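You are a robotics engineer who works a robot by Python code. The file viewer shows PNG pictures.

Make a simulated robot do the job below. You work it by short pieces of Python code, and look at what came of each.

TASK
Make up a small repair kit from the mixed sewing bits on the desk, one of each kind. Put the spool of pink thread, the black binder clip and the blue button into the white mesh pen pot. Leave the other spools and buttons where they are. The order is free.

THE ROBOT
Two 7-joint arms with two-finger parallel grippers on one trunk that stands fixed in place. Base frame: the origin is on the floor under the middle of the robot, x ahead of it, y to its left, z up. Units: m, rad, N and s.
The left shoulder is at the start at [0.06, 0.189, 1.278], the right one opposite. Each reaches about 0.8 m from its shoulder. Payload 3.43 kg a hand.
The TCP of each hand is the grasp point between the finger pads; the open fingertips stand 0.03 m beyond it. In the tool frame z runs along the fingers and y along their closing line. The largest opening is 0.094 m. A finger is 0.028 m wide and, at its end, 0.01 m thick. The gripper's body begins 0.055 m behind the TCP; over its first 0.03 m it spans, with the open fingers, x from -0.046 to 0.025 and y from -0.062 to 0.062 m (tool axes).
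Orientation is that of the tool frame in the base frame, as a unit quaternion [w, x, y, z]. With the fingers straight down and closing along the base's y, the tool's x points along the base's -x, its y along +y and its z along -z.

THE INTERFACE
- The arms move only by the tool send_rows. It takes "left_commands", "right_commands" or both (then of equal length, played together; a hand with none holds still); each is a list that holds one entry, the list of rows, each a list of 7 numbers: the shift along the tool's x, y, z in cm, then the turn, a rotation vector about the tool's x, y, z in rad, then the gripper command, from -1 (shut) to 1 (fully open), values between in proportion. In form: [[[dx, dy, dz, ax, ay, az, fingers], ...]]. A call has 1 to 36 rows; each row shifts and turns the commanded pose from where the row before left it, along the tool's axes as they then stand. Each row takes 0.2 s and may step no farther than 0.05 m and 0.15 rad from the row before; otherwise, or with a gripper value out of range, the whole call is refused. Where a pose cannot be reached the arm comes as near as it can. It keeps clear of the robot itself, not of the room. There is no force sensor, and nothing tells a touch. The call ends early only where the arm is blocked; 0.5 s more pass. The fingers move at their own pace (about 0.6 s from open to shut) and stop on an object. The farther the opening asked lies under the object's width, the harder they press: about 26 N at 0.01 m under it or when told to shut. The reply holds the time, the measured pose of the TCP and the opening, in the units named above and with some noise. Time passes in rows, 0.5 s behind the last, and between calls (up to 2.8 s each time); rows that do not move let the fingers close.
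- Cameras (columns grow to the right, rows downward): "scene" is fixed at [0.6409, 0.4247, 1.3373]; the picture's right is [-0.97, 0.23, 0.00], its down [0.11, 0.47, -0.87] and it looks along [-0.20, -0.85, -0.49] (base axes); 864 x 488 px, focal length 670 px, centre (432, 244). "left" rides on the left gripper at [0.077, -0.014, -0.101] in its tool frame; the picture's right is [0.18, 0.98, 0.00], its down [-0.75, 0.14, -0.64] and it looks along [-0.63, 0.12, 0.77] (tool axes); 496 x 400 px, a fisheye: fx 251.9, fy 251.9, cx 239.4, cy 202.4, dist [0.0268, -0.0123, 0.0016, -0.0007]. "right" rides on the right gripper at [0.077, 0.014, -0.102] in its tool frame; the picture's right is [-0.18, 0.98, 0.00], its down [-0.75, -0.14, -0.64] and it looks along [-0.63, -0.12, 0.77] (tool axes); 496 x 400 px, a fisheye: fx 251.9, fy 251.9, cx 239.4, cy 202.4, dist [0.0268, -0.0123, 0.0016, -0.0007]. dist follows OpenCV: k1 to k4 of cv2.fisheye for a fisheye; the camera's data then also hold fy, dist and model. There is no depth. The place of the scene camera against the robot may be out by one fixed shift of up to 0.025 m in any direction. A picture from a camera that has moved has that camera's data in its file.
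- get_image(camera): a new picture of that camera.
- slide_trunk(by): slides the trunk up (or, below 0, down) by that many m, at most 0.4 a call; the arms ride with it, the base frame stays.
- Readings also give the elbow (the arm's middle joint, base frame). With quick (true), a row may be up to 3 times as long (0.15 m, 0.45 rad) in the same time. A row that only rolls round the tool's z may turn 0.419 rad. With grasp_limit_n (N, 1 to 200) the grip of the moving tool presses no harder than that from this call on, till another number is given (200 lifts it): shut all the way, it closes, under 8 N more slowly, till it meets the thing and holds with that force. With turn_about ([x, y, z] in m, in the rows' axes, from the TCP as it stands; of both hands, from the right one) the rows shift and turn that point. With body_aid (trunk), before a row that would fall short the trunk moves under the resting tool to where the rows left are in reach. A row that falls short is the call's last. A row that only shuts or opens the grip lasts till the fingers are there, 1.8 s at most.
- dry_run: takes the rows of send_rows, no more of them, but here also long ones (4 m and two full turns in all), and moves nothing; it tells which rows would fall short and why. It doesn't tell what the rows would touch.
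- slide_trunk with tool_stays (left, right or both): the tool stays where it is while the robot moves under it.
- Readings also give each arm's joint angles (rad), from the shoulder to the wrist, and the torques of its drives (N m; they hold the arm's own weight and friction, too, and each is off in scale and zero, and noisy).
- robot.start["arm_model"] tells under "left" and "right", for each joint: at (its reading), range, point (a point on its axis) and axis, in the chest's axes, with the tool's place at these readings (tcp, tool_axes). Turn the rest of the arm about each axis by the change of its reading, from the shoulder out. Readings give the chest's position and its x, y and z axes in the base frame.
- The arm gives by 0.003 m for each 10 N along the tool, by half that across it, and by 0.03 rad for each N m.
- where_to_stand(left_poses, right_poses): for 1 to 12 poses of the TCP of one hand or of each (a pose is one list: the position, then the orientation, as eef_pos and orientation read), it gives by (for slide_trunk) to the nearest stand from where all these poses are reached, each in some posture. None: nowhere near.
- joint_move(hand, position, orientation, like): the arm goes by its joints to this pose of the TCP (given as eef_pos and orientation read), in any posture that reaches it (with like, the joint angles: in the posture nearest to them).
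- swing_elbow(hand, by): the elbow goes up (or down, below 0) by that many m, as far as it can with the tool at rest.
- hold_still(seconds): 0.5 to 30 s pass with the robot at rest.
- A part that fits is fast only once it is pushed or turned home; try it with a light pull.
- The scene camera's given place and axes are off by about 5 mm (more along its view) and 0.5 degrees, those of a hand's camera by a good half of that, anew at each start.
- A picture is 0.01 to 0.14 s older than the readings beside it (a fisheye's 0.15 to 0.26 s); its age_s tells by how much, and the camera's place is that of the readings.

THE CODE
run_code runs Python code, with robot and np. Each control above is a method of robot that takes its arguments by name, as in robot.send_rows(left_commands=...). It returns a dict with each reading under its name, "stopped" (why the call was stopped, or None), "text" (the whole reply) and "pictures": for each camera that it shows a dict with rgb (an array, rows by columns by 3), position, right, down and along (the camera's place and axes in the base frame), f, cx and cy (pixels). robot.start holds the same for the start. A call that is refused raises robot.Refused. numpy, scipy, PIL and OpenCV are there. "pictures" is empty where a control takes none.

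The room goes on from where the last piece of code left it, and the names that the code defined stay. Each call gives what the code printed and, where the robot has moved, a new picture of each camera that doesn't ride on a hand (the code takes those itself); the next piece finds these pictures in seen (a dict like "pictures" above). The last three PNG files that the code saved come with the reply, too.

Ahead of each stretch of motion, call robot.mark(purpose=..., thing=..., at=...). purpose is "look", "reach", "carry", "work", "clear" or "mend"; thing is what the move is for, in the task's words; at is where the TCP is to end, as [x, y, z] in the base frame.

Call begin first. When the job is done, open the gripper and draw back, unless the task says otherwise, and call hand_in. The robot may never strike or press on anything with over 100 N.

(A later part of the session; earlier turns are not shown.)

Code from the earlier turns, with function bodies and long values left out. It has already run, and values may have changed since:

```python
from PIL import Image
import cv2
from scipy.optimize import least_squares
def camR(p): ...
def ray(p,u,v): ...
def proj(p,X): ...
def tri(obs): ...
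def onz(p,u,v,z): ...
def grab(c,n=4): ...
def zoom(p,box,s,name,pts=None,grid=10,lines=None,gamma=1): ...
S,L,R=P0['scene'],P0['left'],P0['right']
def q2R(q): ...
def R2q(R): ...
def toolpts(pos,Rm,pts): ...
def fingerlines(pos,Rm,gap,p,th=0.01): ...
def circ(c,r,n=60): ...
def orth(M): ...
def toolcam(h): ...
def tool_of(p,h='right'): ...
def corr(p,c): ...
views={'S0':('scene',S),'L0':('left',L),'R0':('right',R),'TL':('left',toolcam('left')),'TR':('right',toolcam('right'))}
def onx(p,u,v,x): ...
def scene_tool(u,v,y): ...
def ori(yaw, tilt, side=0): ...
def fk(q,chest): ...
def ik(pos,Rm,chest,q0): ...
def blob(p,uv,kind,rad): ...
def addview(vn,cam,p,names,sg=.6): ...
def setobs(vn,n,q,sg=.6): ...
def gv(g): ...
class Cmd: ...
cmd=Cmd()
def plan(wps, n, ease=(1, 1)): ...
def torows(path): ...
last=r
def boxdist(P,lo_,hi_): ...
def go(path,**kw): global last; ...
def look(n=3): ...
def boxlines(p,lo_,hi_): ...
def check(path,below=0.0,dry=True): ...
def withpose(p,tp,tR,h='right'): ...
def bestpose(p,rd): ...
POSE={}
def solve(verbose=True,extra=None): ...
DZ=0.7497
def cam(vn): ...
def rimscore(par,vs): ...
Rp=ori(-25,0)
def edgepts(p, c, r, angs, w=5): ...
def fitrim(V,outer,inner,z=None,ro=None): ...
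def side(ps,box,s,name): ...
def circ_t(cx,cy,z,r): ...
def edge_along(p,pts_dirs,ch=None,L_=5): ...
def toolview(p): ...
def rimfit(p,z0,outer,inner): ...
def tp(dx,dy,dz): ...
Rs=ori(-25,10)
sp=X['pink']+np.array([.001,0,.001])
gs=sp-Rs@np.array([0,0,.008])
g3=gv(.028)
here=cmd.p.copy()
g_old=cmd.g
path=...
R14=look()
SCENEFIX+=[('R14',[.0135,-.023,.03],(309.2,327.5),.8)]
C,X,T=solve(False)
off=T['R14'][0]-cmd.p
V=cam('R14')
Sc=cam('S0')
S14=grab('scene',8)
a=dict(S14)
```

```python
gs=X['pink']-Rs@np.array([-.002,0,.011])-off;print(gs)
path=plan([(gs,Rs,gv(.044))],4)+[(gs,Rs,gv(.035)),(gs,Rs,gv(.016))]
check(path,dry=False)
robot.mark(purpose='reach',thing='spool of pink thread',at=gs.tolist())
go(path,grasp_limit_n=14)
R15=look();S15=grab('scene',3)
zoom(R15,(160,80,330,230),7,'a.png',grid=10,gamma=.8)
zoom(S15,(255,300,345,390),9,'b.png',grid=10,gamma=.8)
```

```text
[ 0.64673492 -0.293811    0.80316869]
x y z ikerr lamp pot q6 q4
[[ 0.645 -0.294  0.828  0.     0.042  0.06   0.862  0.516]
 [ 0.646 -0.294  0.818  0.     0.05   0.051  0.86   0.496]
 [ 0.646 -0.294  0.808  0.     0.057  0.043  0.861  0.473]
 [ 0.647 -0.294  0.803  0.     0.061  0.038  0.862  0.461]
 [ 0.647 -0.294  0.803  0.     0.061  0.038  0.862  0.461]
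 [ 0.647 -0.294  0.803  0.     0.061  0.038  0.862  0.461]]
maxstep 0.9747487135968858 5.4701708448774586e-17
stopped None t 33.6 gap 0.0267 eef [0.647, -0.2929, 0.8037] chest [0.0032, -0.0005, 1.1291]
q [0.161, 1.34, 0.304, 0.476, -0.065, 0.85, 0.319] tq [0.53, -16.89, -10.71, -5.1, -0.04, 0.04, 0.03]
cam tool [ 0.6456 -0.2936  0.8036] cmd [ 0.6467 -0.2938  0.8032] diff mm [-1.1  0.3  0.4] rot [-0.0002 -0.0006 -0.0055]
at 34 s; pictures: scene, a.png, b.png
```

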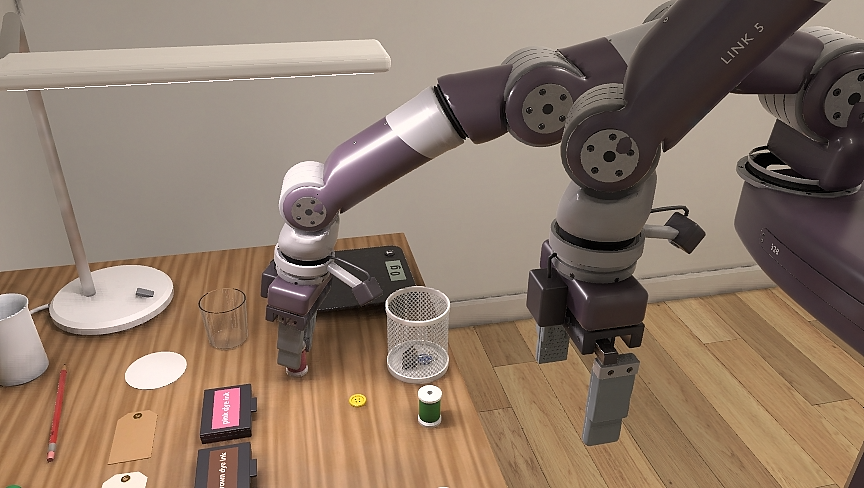

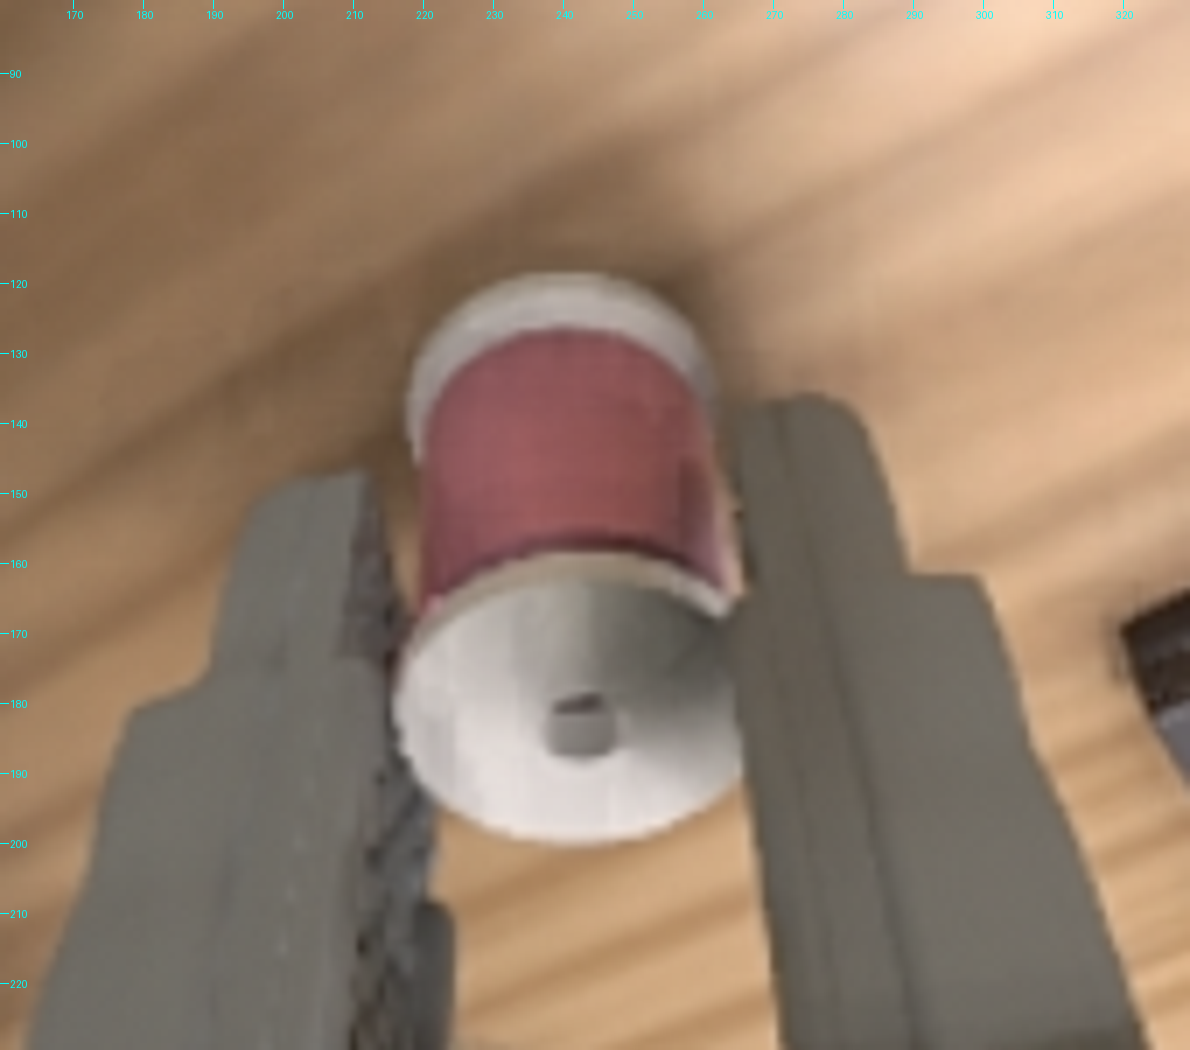

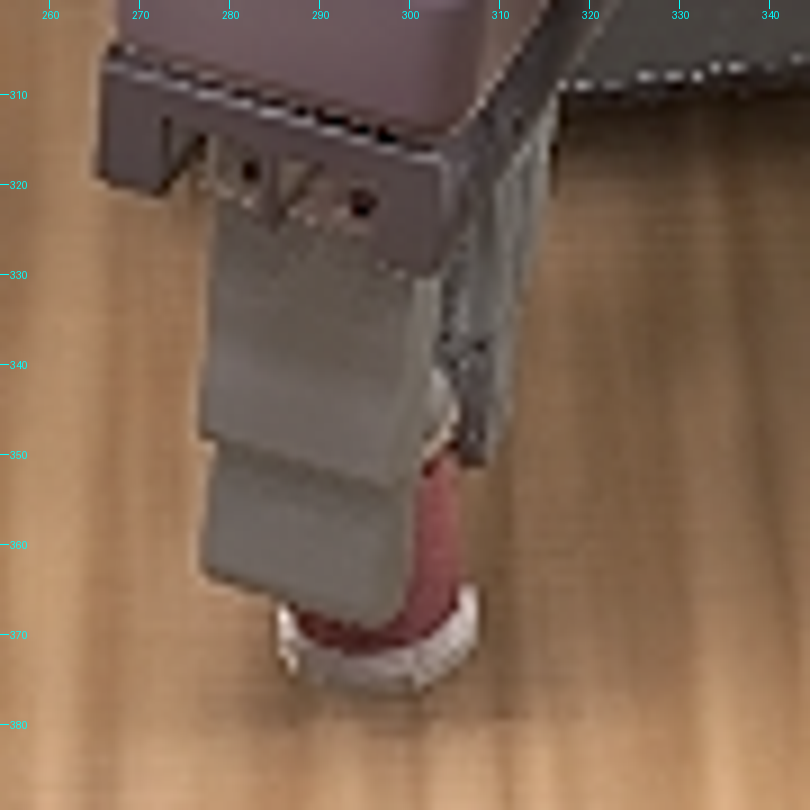

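```python
HELD=.0267;G=cmd.g
tt=np.linspace(0,2*np.pi,12,endpoint=False)
bc=Rs.T@(np.array([*X['pink'][:2],DZ-.0005])-(cmd.p+off));print(bc)
LOAD=[list(bc+Rs.T@np.array([.0137*np.cos(a),.0137*np.sin(a),0])) for a in tt]
POTC=here[:2]+(Rp@np.array([-.001,-.0003,0]))[:2];POT=POTC.copy();print(POTC)
Rq=ori(-25,2)
tgt=np.array([*(POTC-.002*ori(-25,0)[:2,0]),.907])
path=plan([(cmd.p+[-.006,-.002,.03],ori(-25,11),G),([.610,-.307,.874],ori(-24,14),G),([.565,-.305,.912],ori(-24,14),G),([.525,-.290,.920],ori(-25,8),G),(tgt,Rq,G)],14)
check(path)
```

```text
[0.00544864 0.         0.05324335]
[ 0.49357985 -0.27632561]
x y z ikerr lamp pot q6 q4
[[ 0.646 -0.294  0.808  0.     0.057  0.042  0.857  0.475]
 [ 0.644 -0.295  0.82   0.     0.047  0.052  0.837  0.518]
 [ 0.639 -0.296  0.837  0.     0.036  0.065  0.8    0.585]
 [ 0.629 -0.302  0.853  0.     0.029  0.077  0.728  0.682]
 [ 0.615 -0.306  0.868  0.     0.027  0.07   0.66   0.78 ]
 [ 0.602 -0.307  0.883  0.     0.025  0.062  0.63   0.859]
 [ 0.587 -0.306  0.898  0.     0.025  0.05   0.607  0.939]
 [ 0.571 -0.305  0.91   0.     0.027  0.036  0.581  1.017]
 [ 0.553 -0.302  0.916  0.     0.031  0.022  0.569  1.084]
 [ 0.534 -0.294  0.919  0.     0.03   0.02   0.614  1.131]
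 [ 0.518 -0.287  0.919  0.     0.032  0.018  0.648  1.166]
 [ 0.506 -0.282  0.914  0.     0.037  0.018  0.668  1.185]
 [ 0.498 -0.278  0.909  0.     0.04   0.024  0.68   1.195]
 [ 0.495 -0.277  0.907  0.     0.041  0.025  0.684  1.197]]
maxstep 2.1236892670279373 0.05916569438876135
every row is in reach
at 34 s; pictures: scene
```

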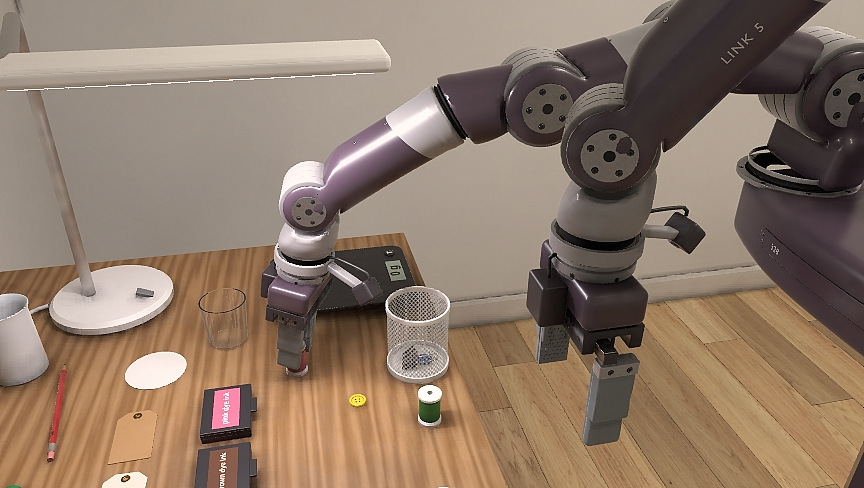

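```python
Rq=ori(-25,8)
txy=POTC-.002*ori(-25,0)[:2,0]
path=plan([(cmd.p+[-.006,-.002,.03],ori(-25,11),G),([.610,-.307,.874],ori(-25,13),G),([.565,-.303,.912],ori(-25,13),G),([.522,-.287,.919],ori(-25,10),G),([*(txy+[.004,-.0015]),.905],Rq,G),([*txy,.884],Rq,G)],15)
check(path,dry=False)
robot.mark(purpose='carry',thing='spool of pink thread',at=[*txy,.833])
go(path)
R16=look();S16=grab('scene',4)
POSE['R16']=(*bestpose(R16,last),'right');views['R16']=('right',R16)
V=corr(withpose(R16,*POSE['R16'][:2]),C['right'])
zoom(R16,(150,40,340,230),6,'a.png',grid=10,lines=[proj(V,circ([*POTC,.845],.0377)),proj(V,circ([*POTC,.845],.0405))])
zoom(S16,(360,240,480,400),6,'b.png',grid=10)
```

```text
x y z ikerr lamp pot q6 q4
[[ 0.646 -0.294  0.808  0.     0.058  0.042  0.856  0.474]
 [ 0.644 -0.295  0.82   0.     0.048  0.051  0.837  0.516]
 [ 0.64  -0.296  0.836  0.     0.036  0.064  0.805  0.579]
 [ 0.63  -0.301  0.852  0.     0.029  0.077  0.748  0.668]
 [ 0.616 -0.306  0.868  0.     0.026  0.07   0.692  0.761]
 [ 0.602 -0.307  0.882  0.     0.024  0.062  0.661  0.843]
 [ 0.587 -0.306  0.898  0.     0.023  0.05   0.638  0.924]
 [ 0.571 -0.304  0.91   0.     0.024  0.035  0.61   1.004]
 [ 0.554 -0.3    0.915  0.     0.028  0.021  0.582  1.078]
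 [ 0.534 -0.292  0.918  0.     0.032  0.018  0.577  1.147]
 [ 0.516 -0.285  0.918  0.     0.038  0.018  0.57   1.205]
 [ 0.501 -0.279  0.908  0.     0.049  0.016  0.548  1.242]
 [ 0.497 -0.278  0.897  0.     0.058  0.019  0.518  1.247]
 [ 0.495 -0.277  0.888  0.     0.063  0.015  0.497  1.242]
 [ 0.495 -0.277  0.884  0.     0.065  0.012  0.49   1.239]]
maxstep 2.155293879350817 0.02770805368512659
stopped None t 36.9 gap 0.0267 eef [0.4943, -0.2771, 0.8838] chest [0.0019, -0.0013, 1.1288]
q [0.183, 0.424, 0.852, 1.241, -0.08, 0.489, 0.321] tq [0.01, -13.17, -9.87, -3.85, -0.06, -0.13, 0.04]
cam tool [ 0.4931 -0.2763  0.8839] cmd [ 0.4954 -0.2772  0.884 ] diff mm [-2.3  0.9 -0.1] rot [-0.0019 -0.0002  0.0001]
at 37 s; pictures: scene, a.png, b.png
```

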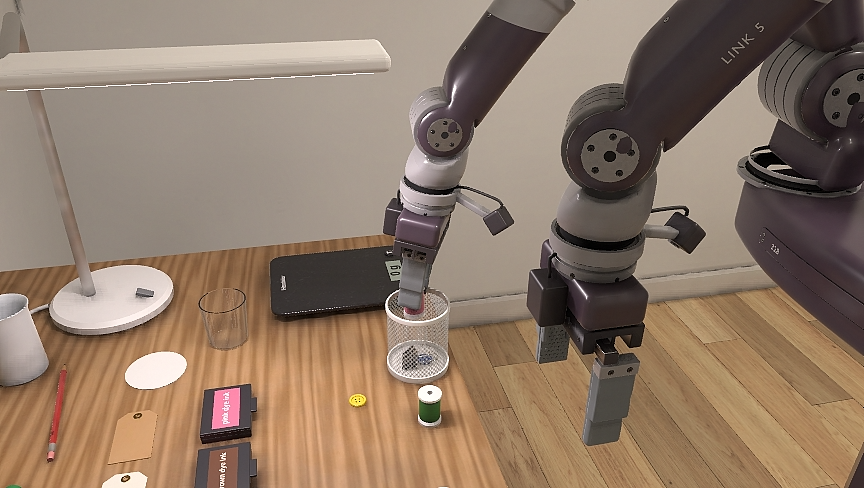

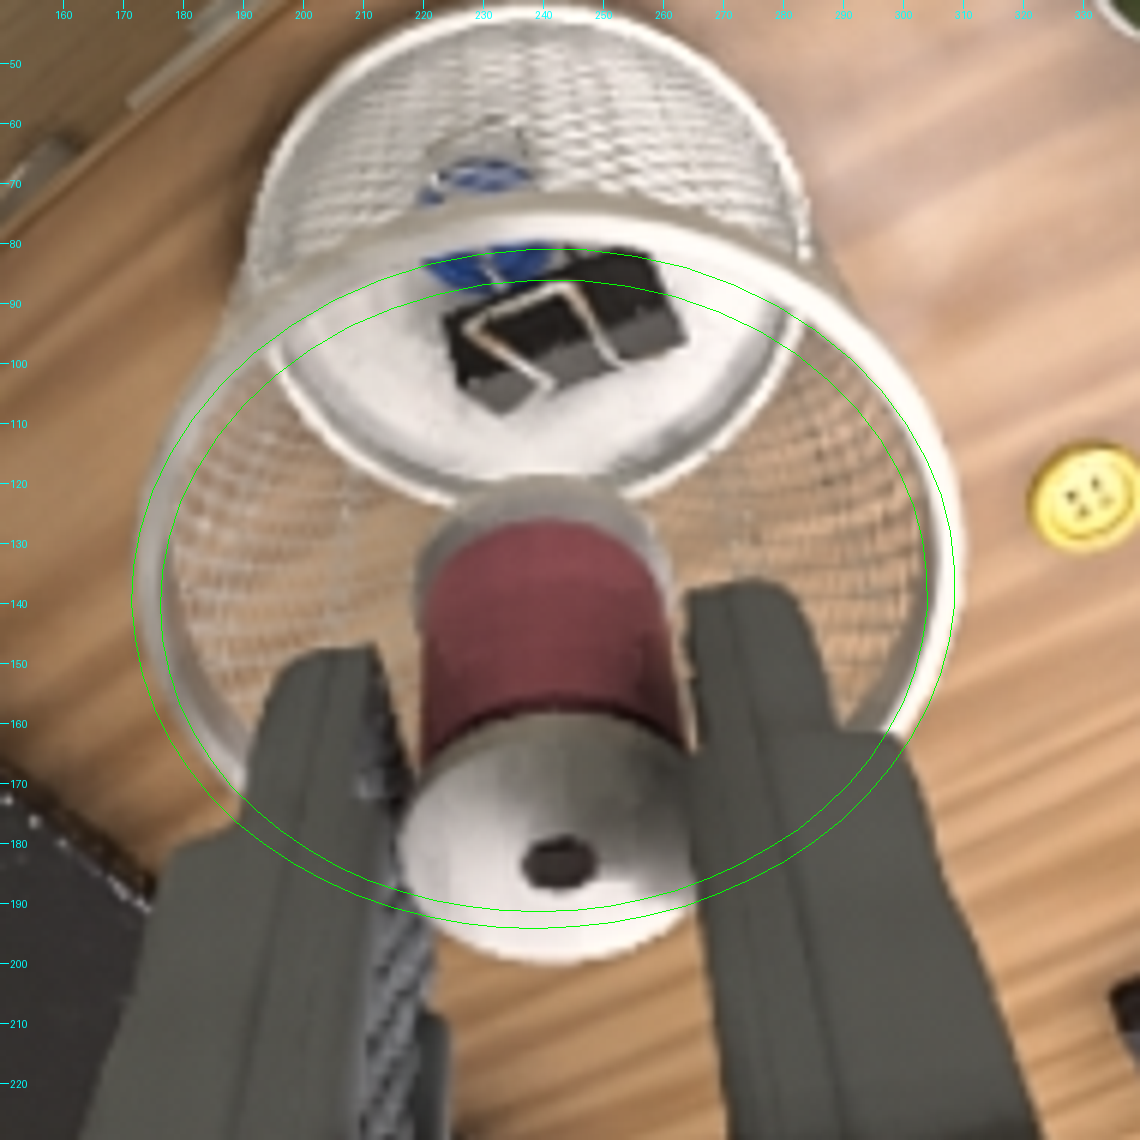

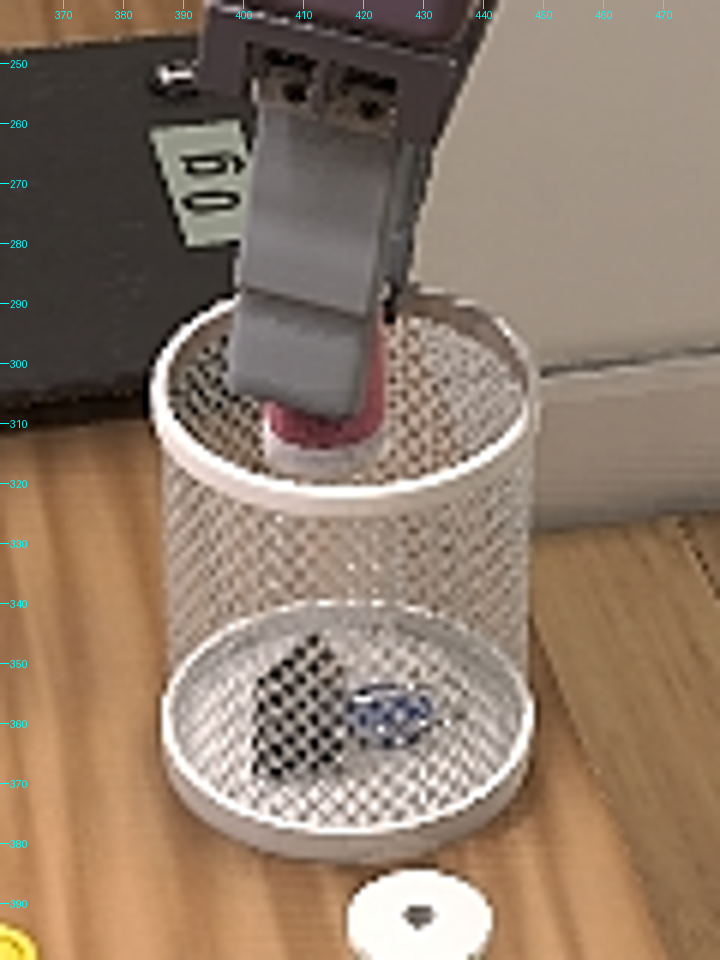

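```python
O=edge_along(R16,[((172,133),(1,0)),((310.5,132),(1,0)),((299,99),(.8,-.6)),((301,159),(.8,.6)),((186.5,170.5),(-.7,.7))],L_=2);I=edge_along(R16,[((305.5,132),(1,0)),((235,80),(0,1)),((255,80.3),(0,1))],L_=2)
def f(x): return [(np.linalg.norm(onz(V,u,v,x[2])[:2]-x[:2])-.0377)/.0003 for u,v in I]+[(np.linalg.norm(onz(V,u,v,x[2]-.0007)[:2]-x[:2])-.0407)/.0003 for u,v in O]+[(x[2]-.845)/.0015]
o=least_squares(f,[*POTC,.845],x_scale=.001);print(o.x.round(4),o.fun.round(1));rc=o.x
Pt,Rt=POSE['R16'][:2];print('tool',Pt,'centre-tool in yaw frame',ori(-25,0).T@(rc-Pt))
fl=rc[2]-.0935
for n,(u,v,h) in {'cb0':(223,92,.004),'cb1':(258,81,.004),'ct0':(225.5,103.5,.015),'ct1':(264,95,.015),'cm0':(233,108.7,.001),'h0':(227,94.5,.034),'h1':(243.5,87,.034)}.items():
    P_=onz(V,u,v,fl+h);print(n,P_.round(4),(P_[:2]-rc[:2]).round(4))
print('foot',toolpts(Pt,Rt,[bc])[0]-rc)
```

```text
[ 0.4916 -0.2741  0.844 ] [ 0.8  0.1  0.2 -0.6 -0.1 -0.6 -0.6  0.4 -0.7]
tool [ 0.49436445 -0.27687932  0.88391175] centre-tool in yaw frame [0.00371825 0.00135861 0.03993443]
cb0 [ 0.4893 -0.2888  0.7545] [-0.0022 -0.0147]
cb1 [ 0.4986 -0.258   0.7545] [0.0071 0.0161]
ct0 [ 0.4958 -0.2907  0.7655] [ 0.0042 -0.0166]
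ct1 [ 0.5083 -0.2594  0.7655] [0.0168 0.0147]
cm0 [ 0.5095 -0.2926  0.7515] [ 0.0179 -0.0185]
h0 [ 0.4832 -0.2793  0.7845] [-0.0084 -0.0052]
h1 [ 0.4855 -0.2656  0.7845] [-0.0061  0.0085]
foot [ 0.00464951 -0.00372493 -0.01354691]
at 37 s; pictures: none, as the robot has not moved
```

```python
p2=cmd.p+ori(-25,0)@np.array([.001,.0016,.048]);print(p2)
robot.mark(purpose='carry',thing='spool of pink thread',at=p2.tolist())
go(plan([(p2,Rq,G)],5))
R17=look();S17=grab('scene',3)
if last['stopped'] is None:
    robot.mark(purpose='clear',thing='spool of pink thread',at=p2.tolist())
    g4=gv(.031)
    go([(p2,Rq,g4)]*3)
    R18=look();S18=grab('scene',3)
    side([R17,R18],(140,40,350,250),4,'a.png')
    side([S16,S17,S18],(375,270,460,392),6,'b.png')
```

```text
[ 0.49516234 -0.27529813  0.836     ]
stopped None t 38.4 gap 0.0267 eef [0.4932, -0.2742, 0.8356] chest [0.0018, -0.0012, 1.1288]
q [0.176, 0.545, 0.878, 1.182, -0.098, 0.4, 0.347] tq [-0.02, -12.94, -9.21, -3.16, -0.11, 0.01, 0.06]
cam tool [ 0.4937 -0.2739  0.8351] cmd [ 0.4952 -0.2753  0.836 ] diff mm [-1.5  1.3 -0.9] rot [-0.0028 -0.0016  0.    ]
stopped None t 39.3 gap 0.0308 eef [0.4933, -0.2737, 0.8355] chest [0.0019, -0.0013, 1.1288]
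q [0.176, 0.545, 0.878, 1.182, -0.096, 0.401, 0.347] tq [-0.02, -13.06, -9.56, -3.43, -0.06, -0.02, 0.03]
cam tool [ 0.4938 -0.2734  0.8348] cmd [ 0.4952 -0.2753  0.836 ] diff mm [-1.4  1.9 -1.2] rot [-0.0021 -0.0003 -0.0001]
at 39 s; pictures: scene, a.png, b.png
```

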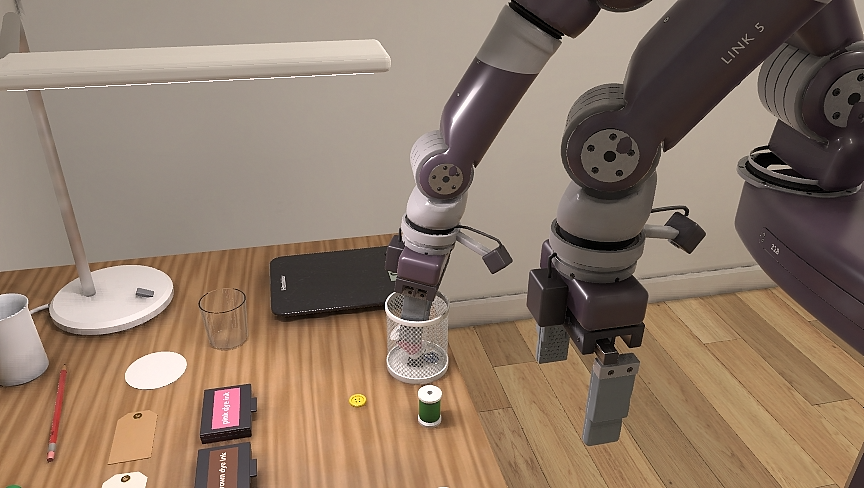

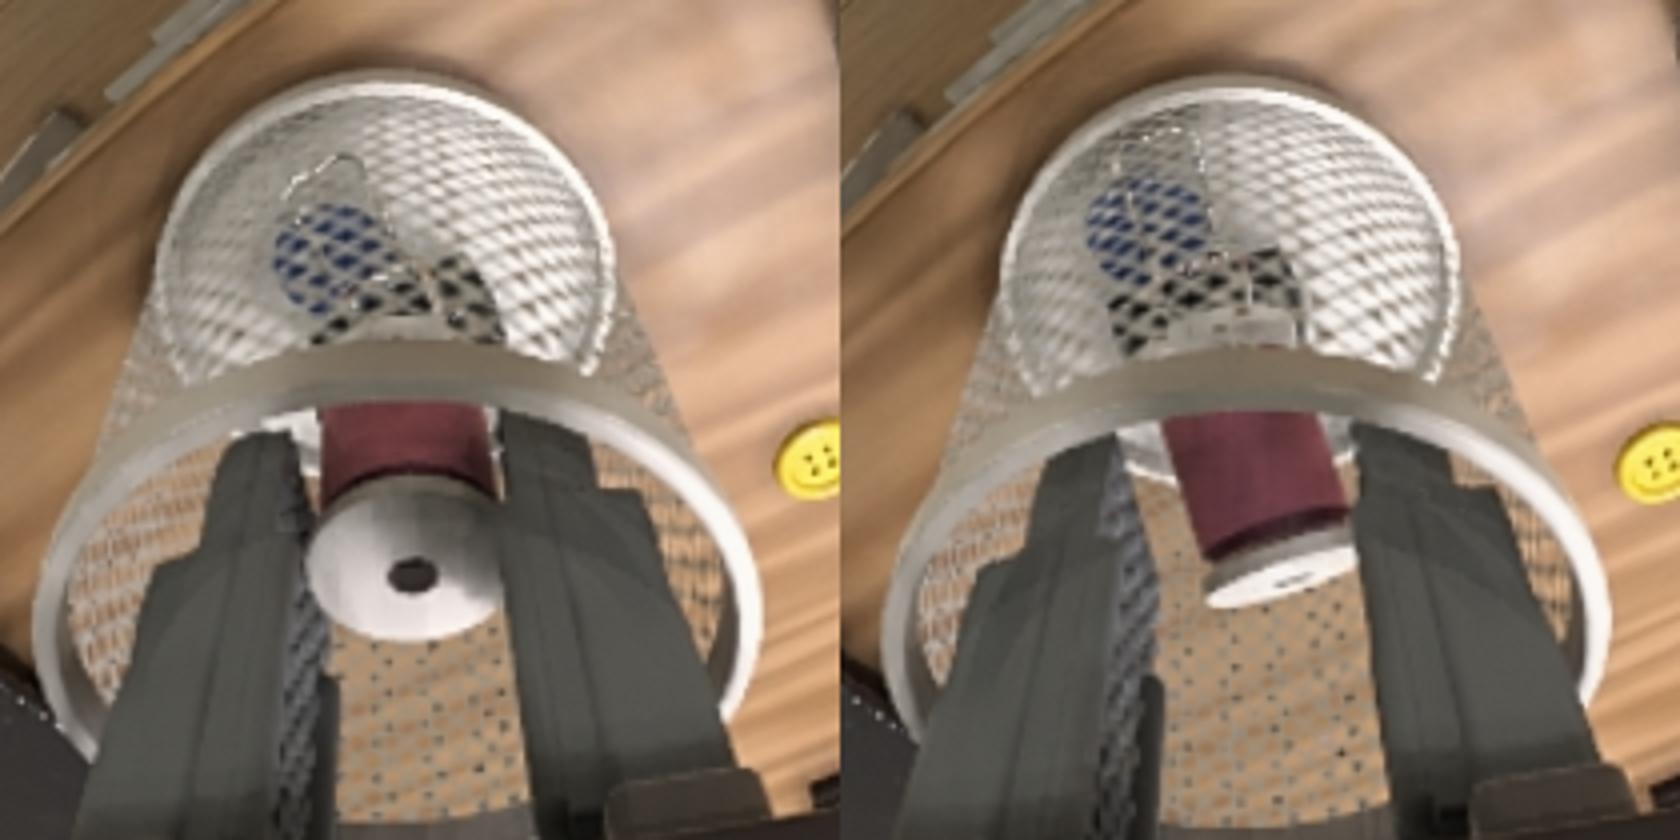

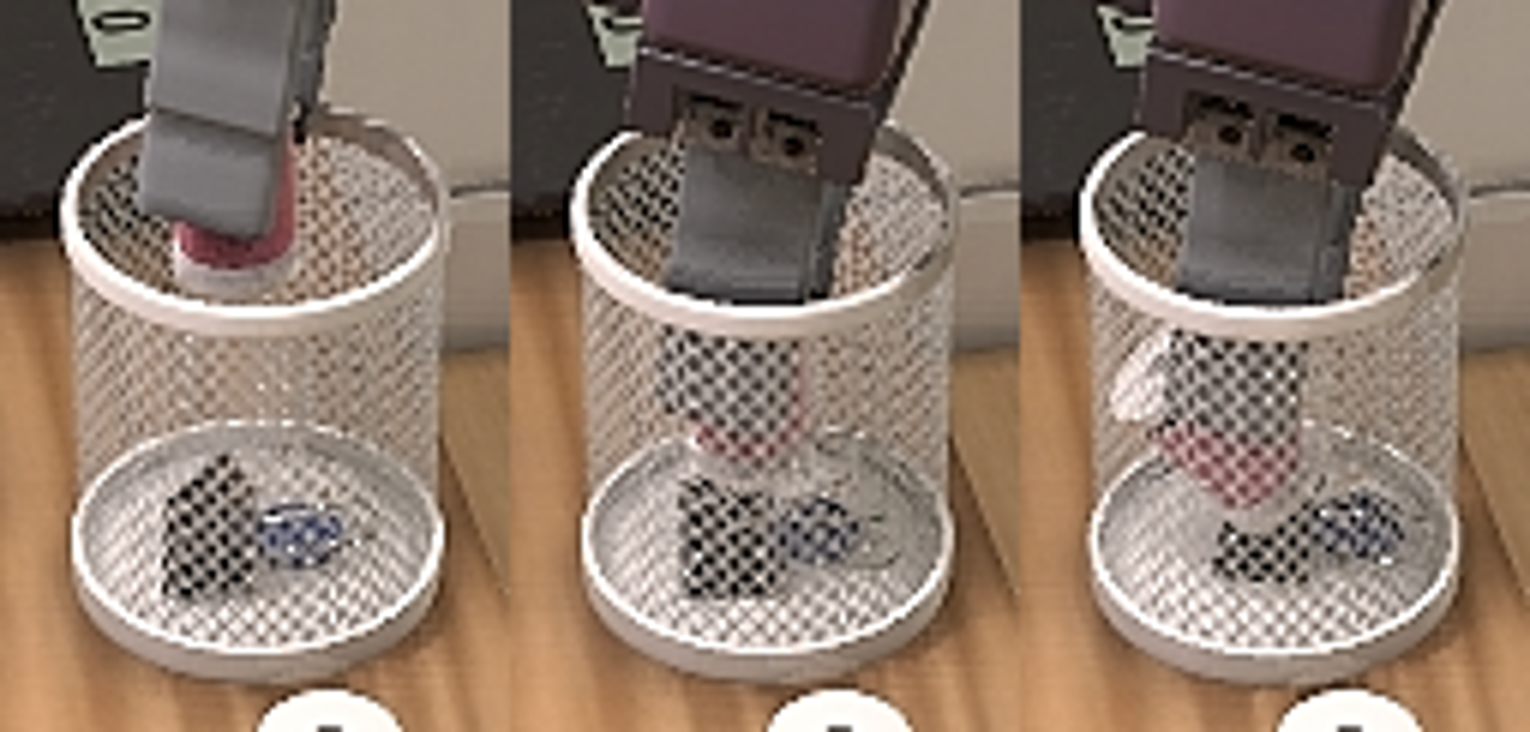

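```python
HELD=None;LOAD=[];POT=cmd.p[:2]+ori(-25,0)[:2,0]*.002
path=plan([([*cmd.p[:2],.865],Rq,g4),([*(cmd.p[:2]+[-.003,0]),.893],Rq,g4),([.465,-.283,.922],ori(-22,6),gv(.055)),([.405,-.30,.94],ori(-15,3),1.0)],11)
check(path,dry=False)
robot.mark(purpose='clear',thing='white mesh pen pot',at=[.405,-.30,.94])
go(path)
R19=look();S19=grab('scene',6);L19=grab('left',3)
zoom(S19,(270,270,470,470),6,'a.png',grid=20)
zoom(R19,(130,60,496,270),4,'b.png',grid=20)
d=np.abs(S19['rgb'].astype(int)-S['rgb']).astype(int)
Image.fromarray(np.clip(d*3,0,255).astype(np.uint8)).save('c.png')
```

```text
x y z ikerr lamp pot q6 q4
[[ 0.495 -0.275  0.841  0.     0.084  0.005  0.419  1.178]
 [ 0.495 -0.275  0.856  0.     0.078  0.005  0.442  1.199]
 [ 0.495 -0.275  0.874  0.     0.07   0.005  0.474  1.225]
 [ 0.492 -0.275  0.893  0.     0.063  0.017  0.503  1.256]
 [ 0.483 -0.278  0.908  0.     0.061  0.03   0.529  1.299]
 [ 0.467 -0.282  0.921  0.     0.067  0.043  0.551  1.352]
 [ 0.452 -0.287  0.928  0.     0.076  0.051  0.561  1.401]
 [ 0.436 -0.291  0.935  0.     0.089  0.06   0.566  1.452]
 [ 0.42  -0.296  0.939  0.     0.102  0.064  0.567  1.498]
 [ 0.409 -0.299  0.94   0.     0.112  0.067  0.563  1.53 ]
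 [ 0.405 -0.3    0.94   0.     0.116  0.068  0.561  1.541]]
maxstep 2.0194251900799514 0.037665129436790706
stopped None t 41.9 gap 0.0919 eef [0.4042, -0.3001, 0.9401] chest [0.0015, -0.0013, 1.1288]
q [0.311, 0.096, 0.876, 1.557, 0.0, 0.559, -0.044] tq [-0.01, -9.26, -9.62, -3.6, -0.12, 0.16, 0.09]
cam tool [ 0.4032 -0.2993  0.9388] cmd [ 0.405 -0.3    0.94 ] diff mm [-1.8  0.7 -1.2] rot [-0.0012  0.0038 -0.0039]
at 42 s; pictures: scene, a.png, b.png, c.png
```

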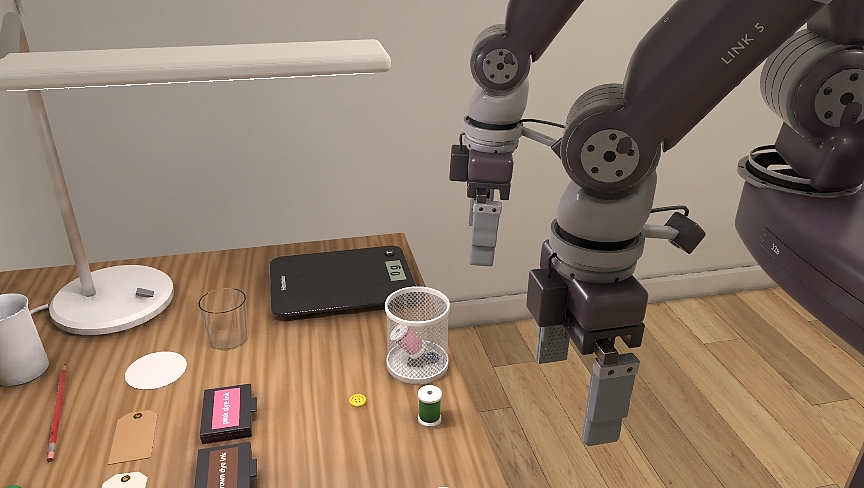

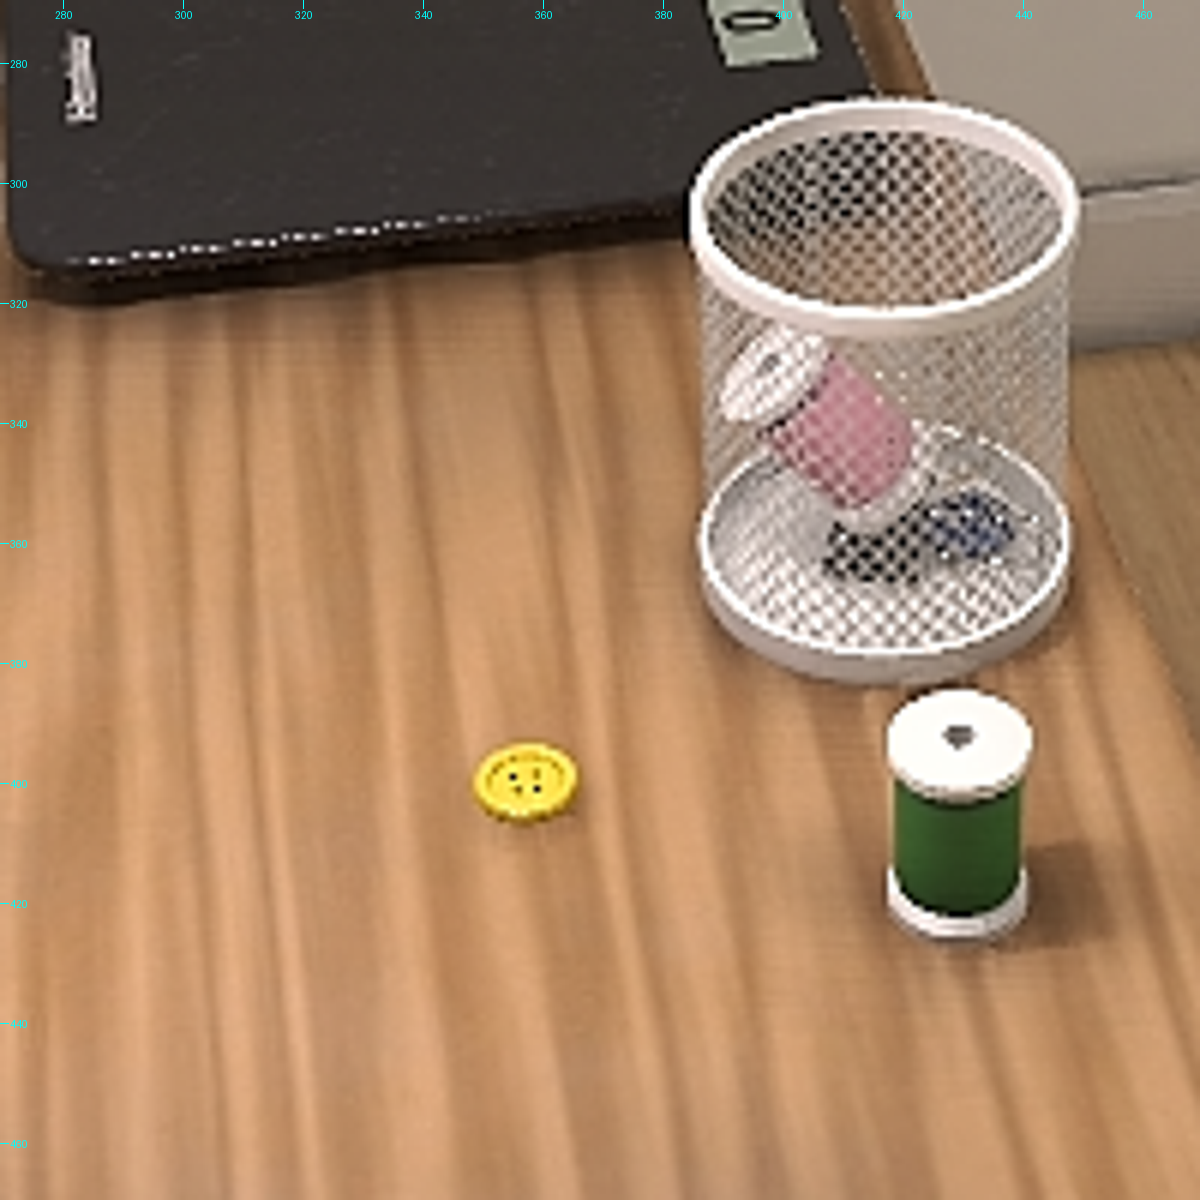

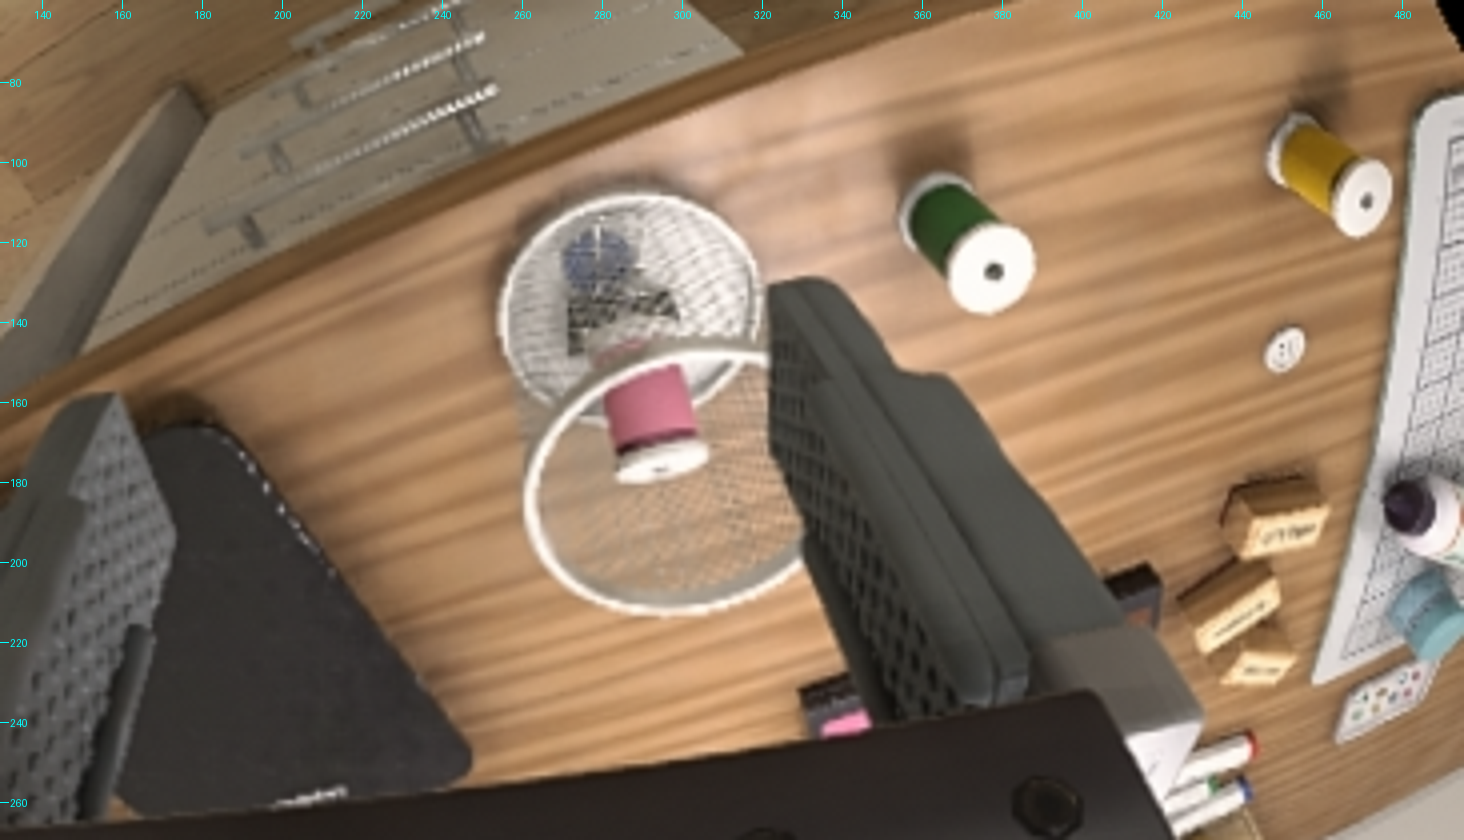

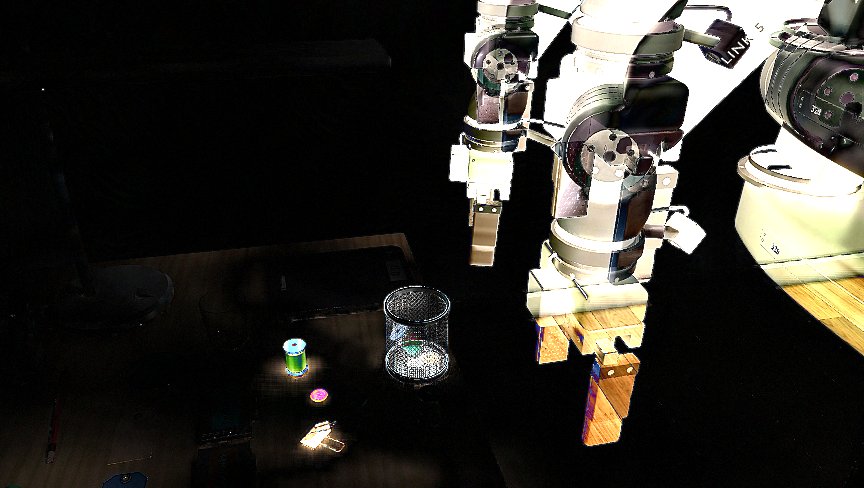

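Request:
hand_in()

```text
Handed in.
```

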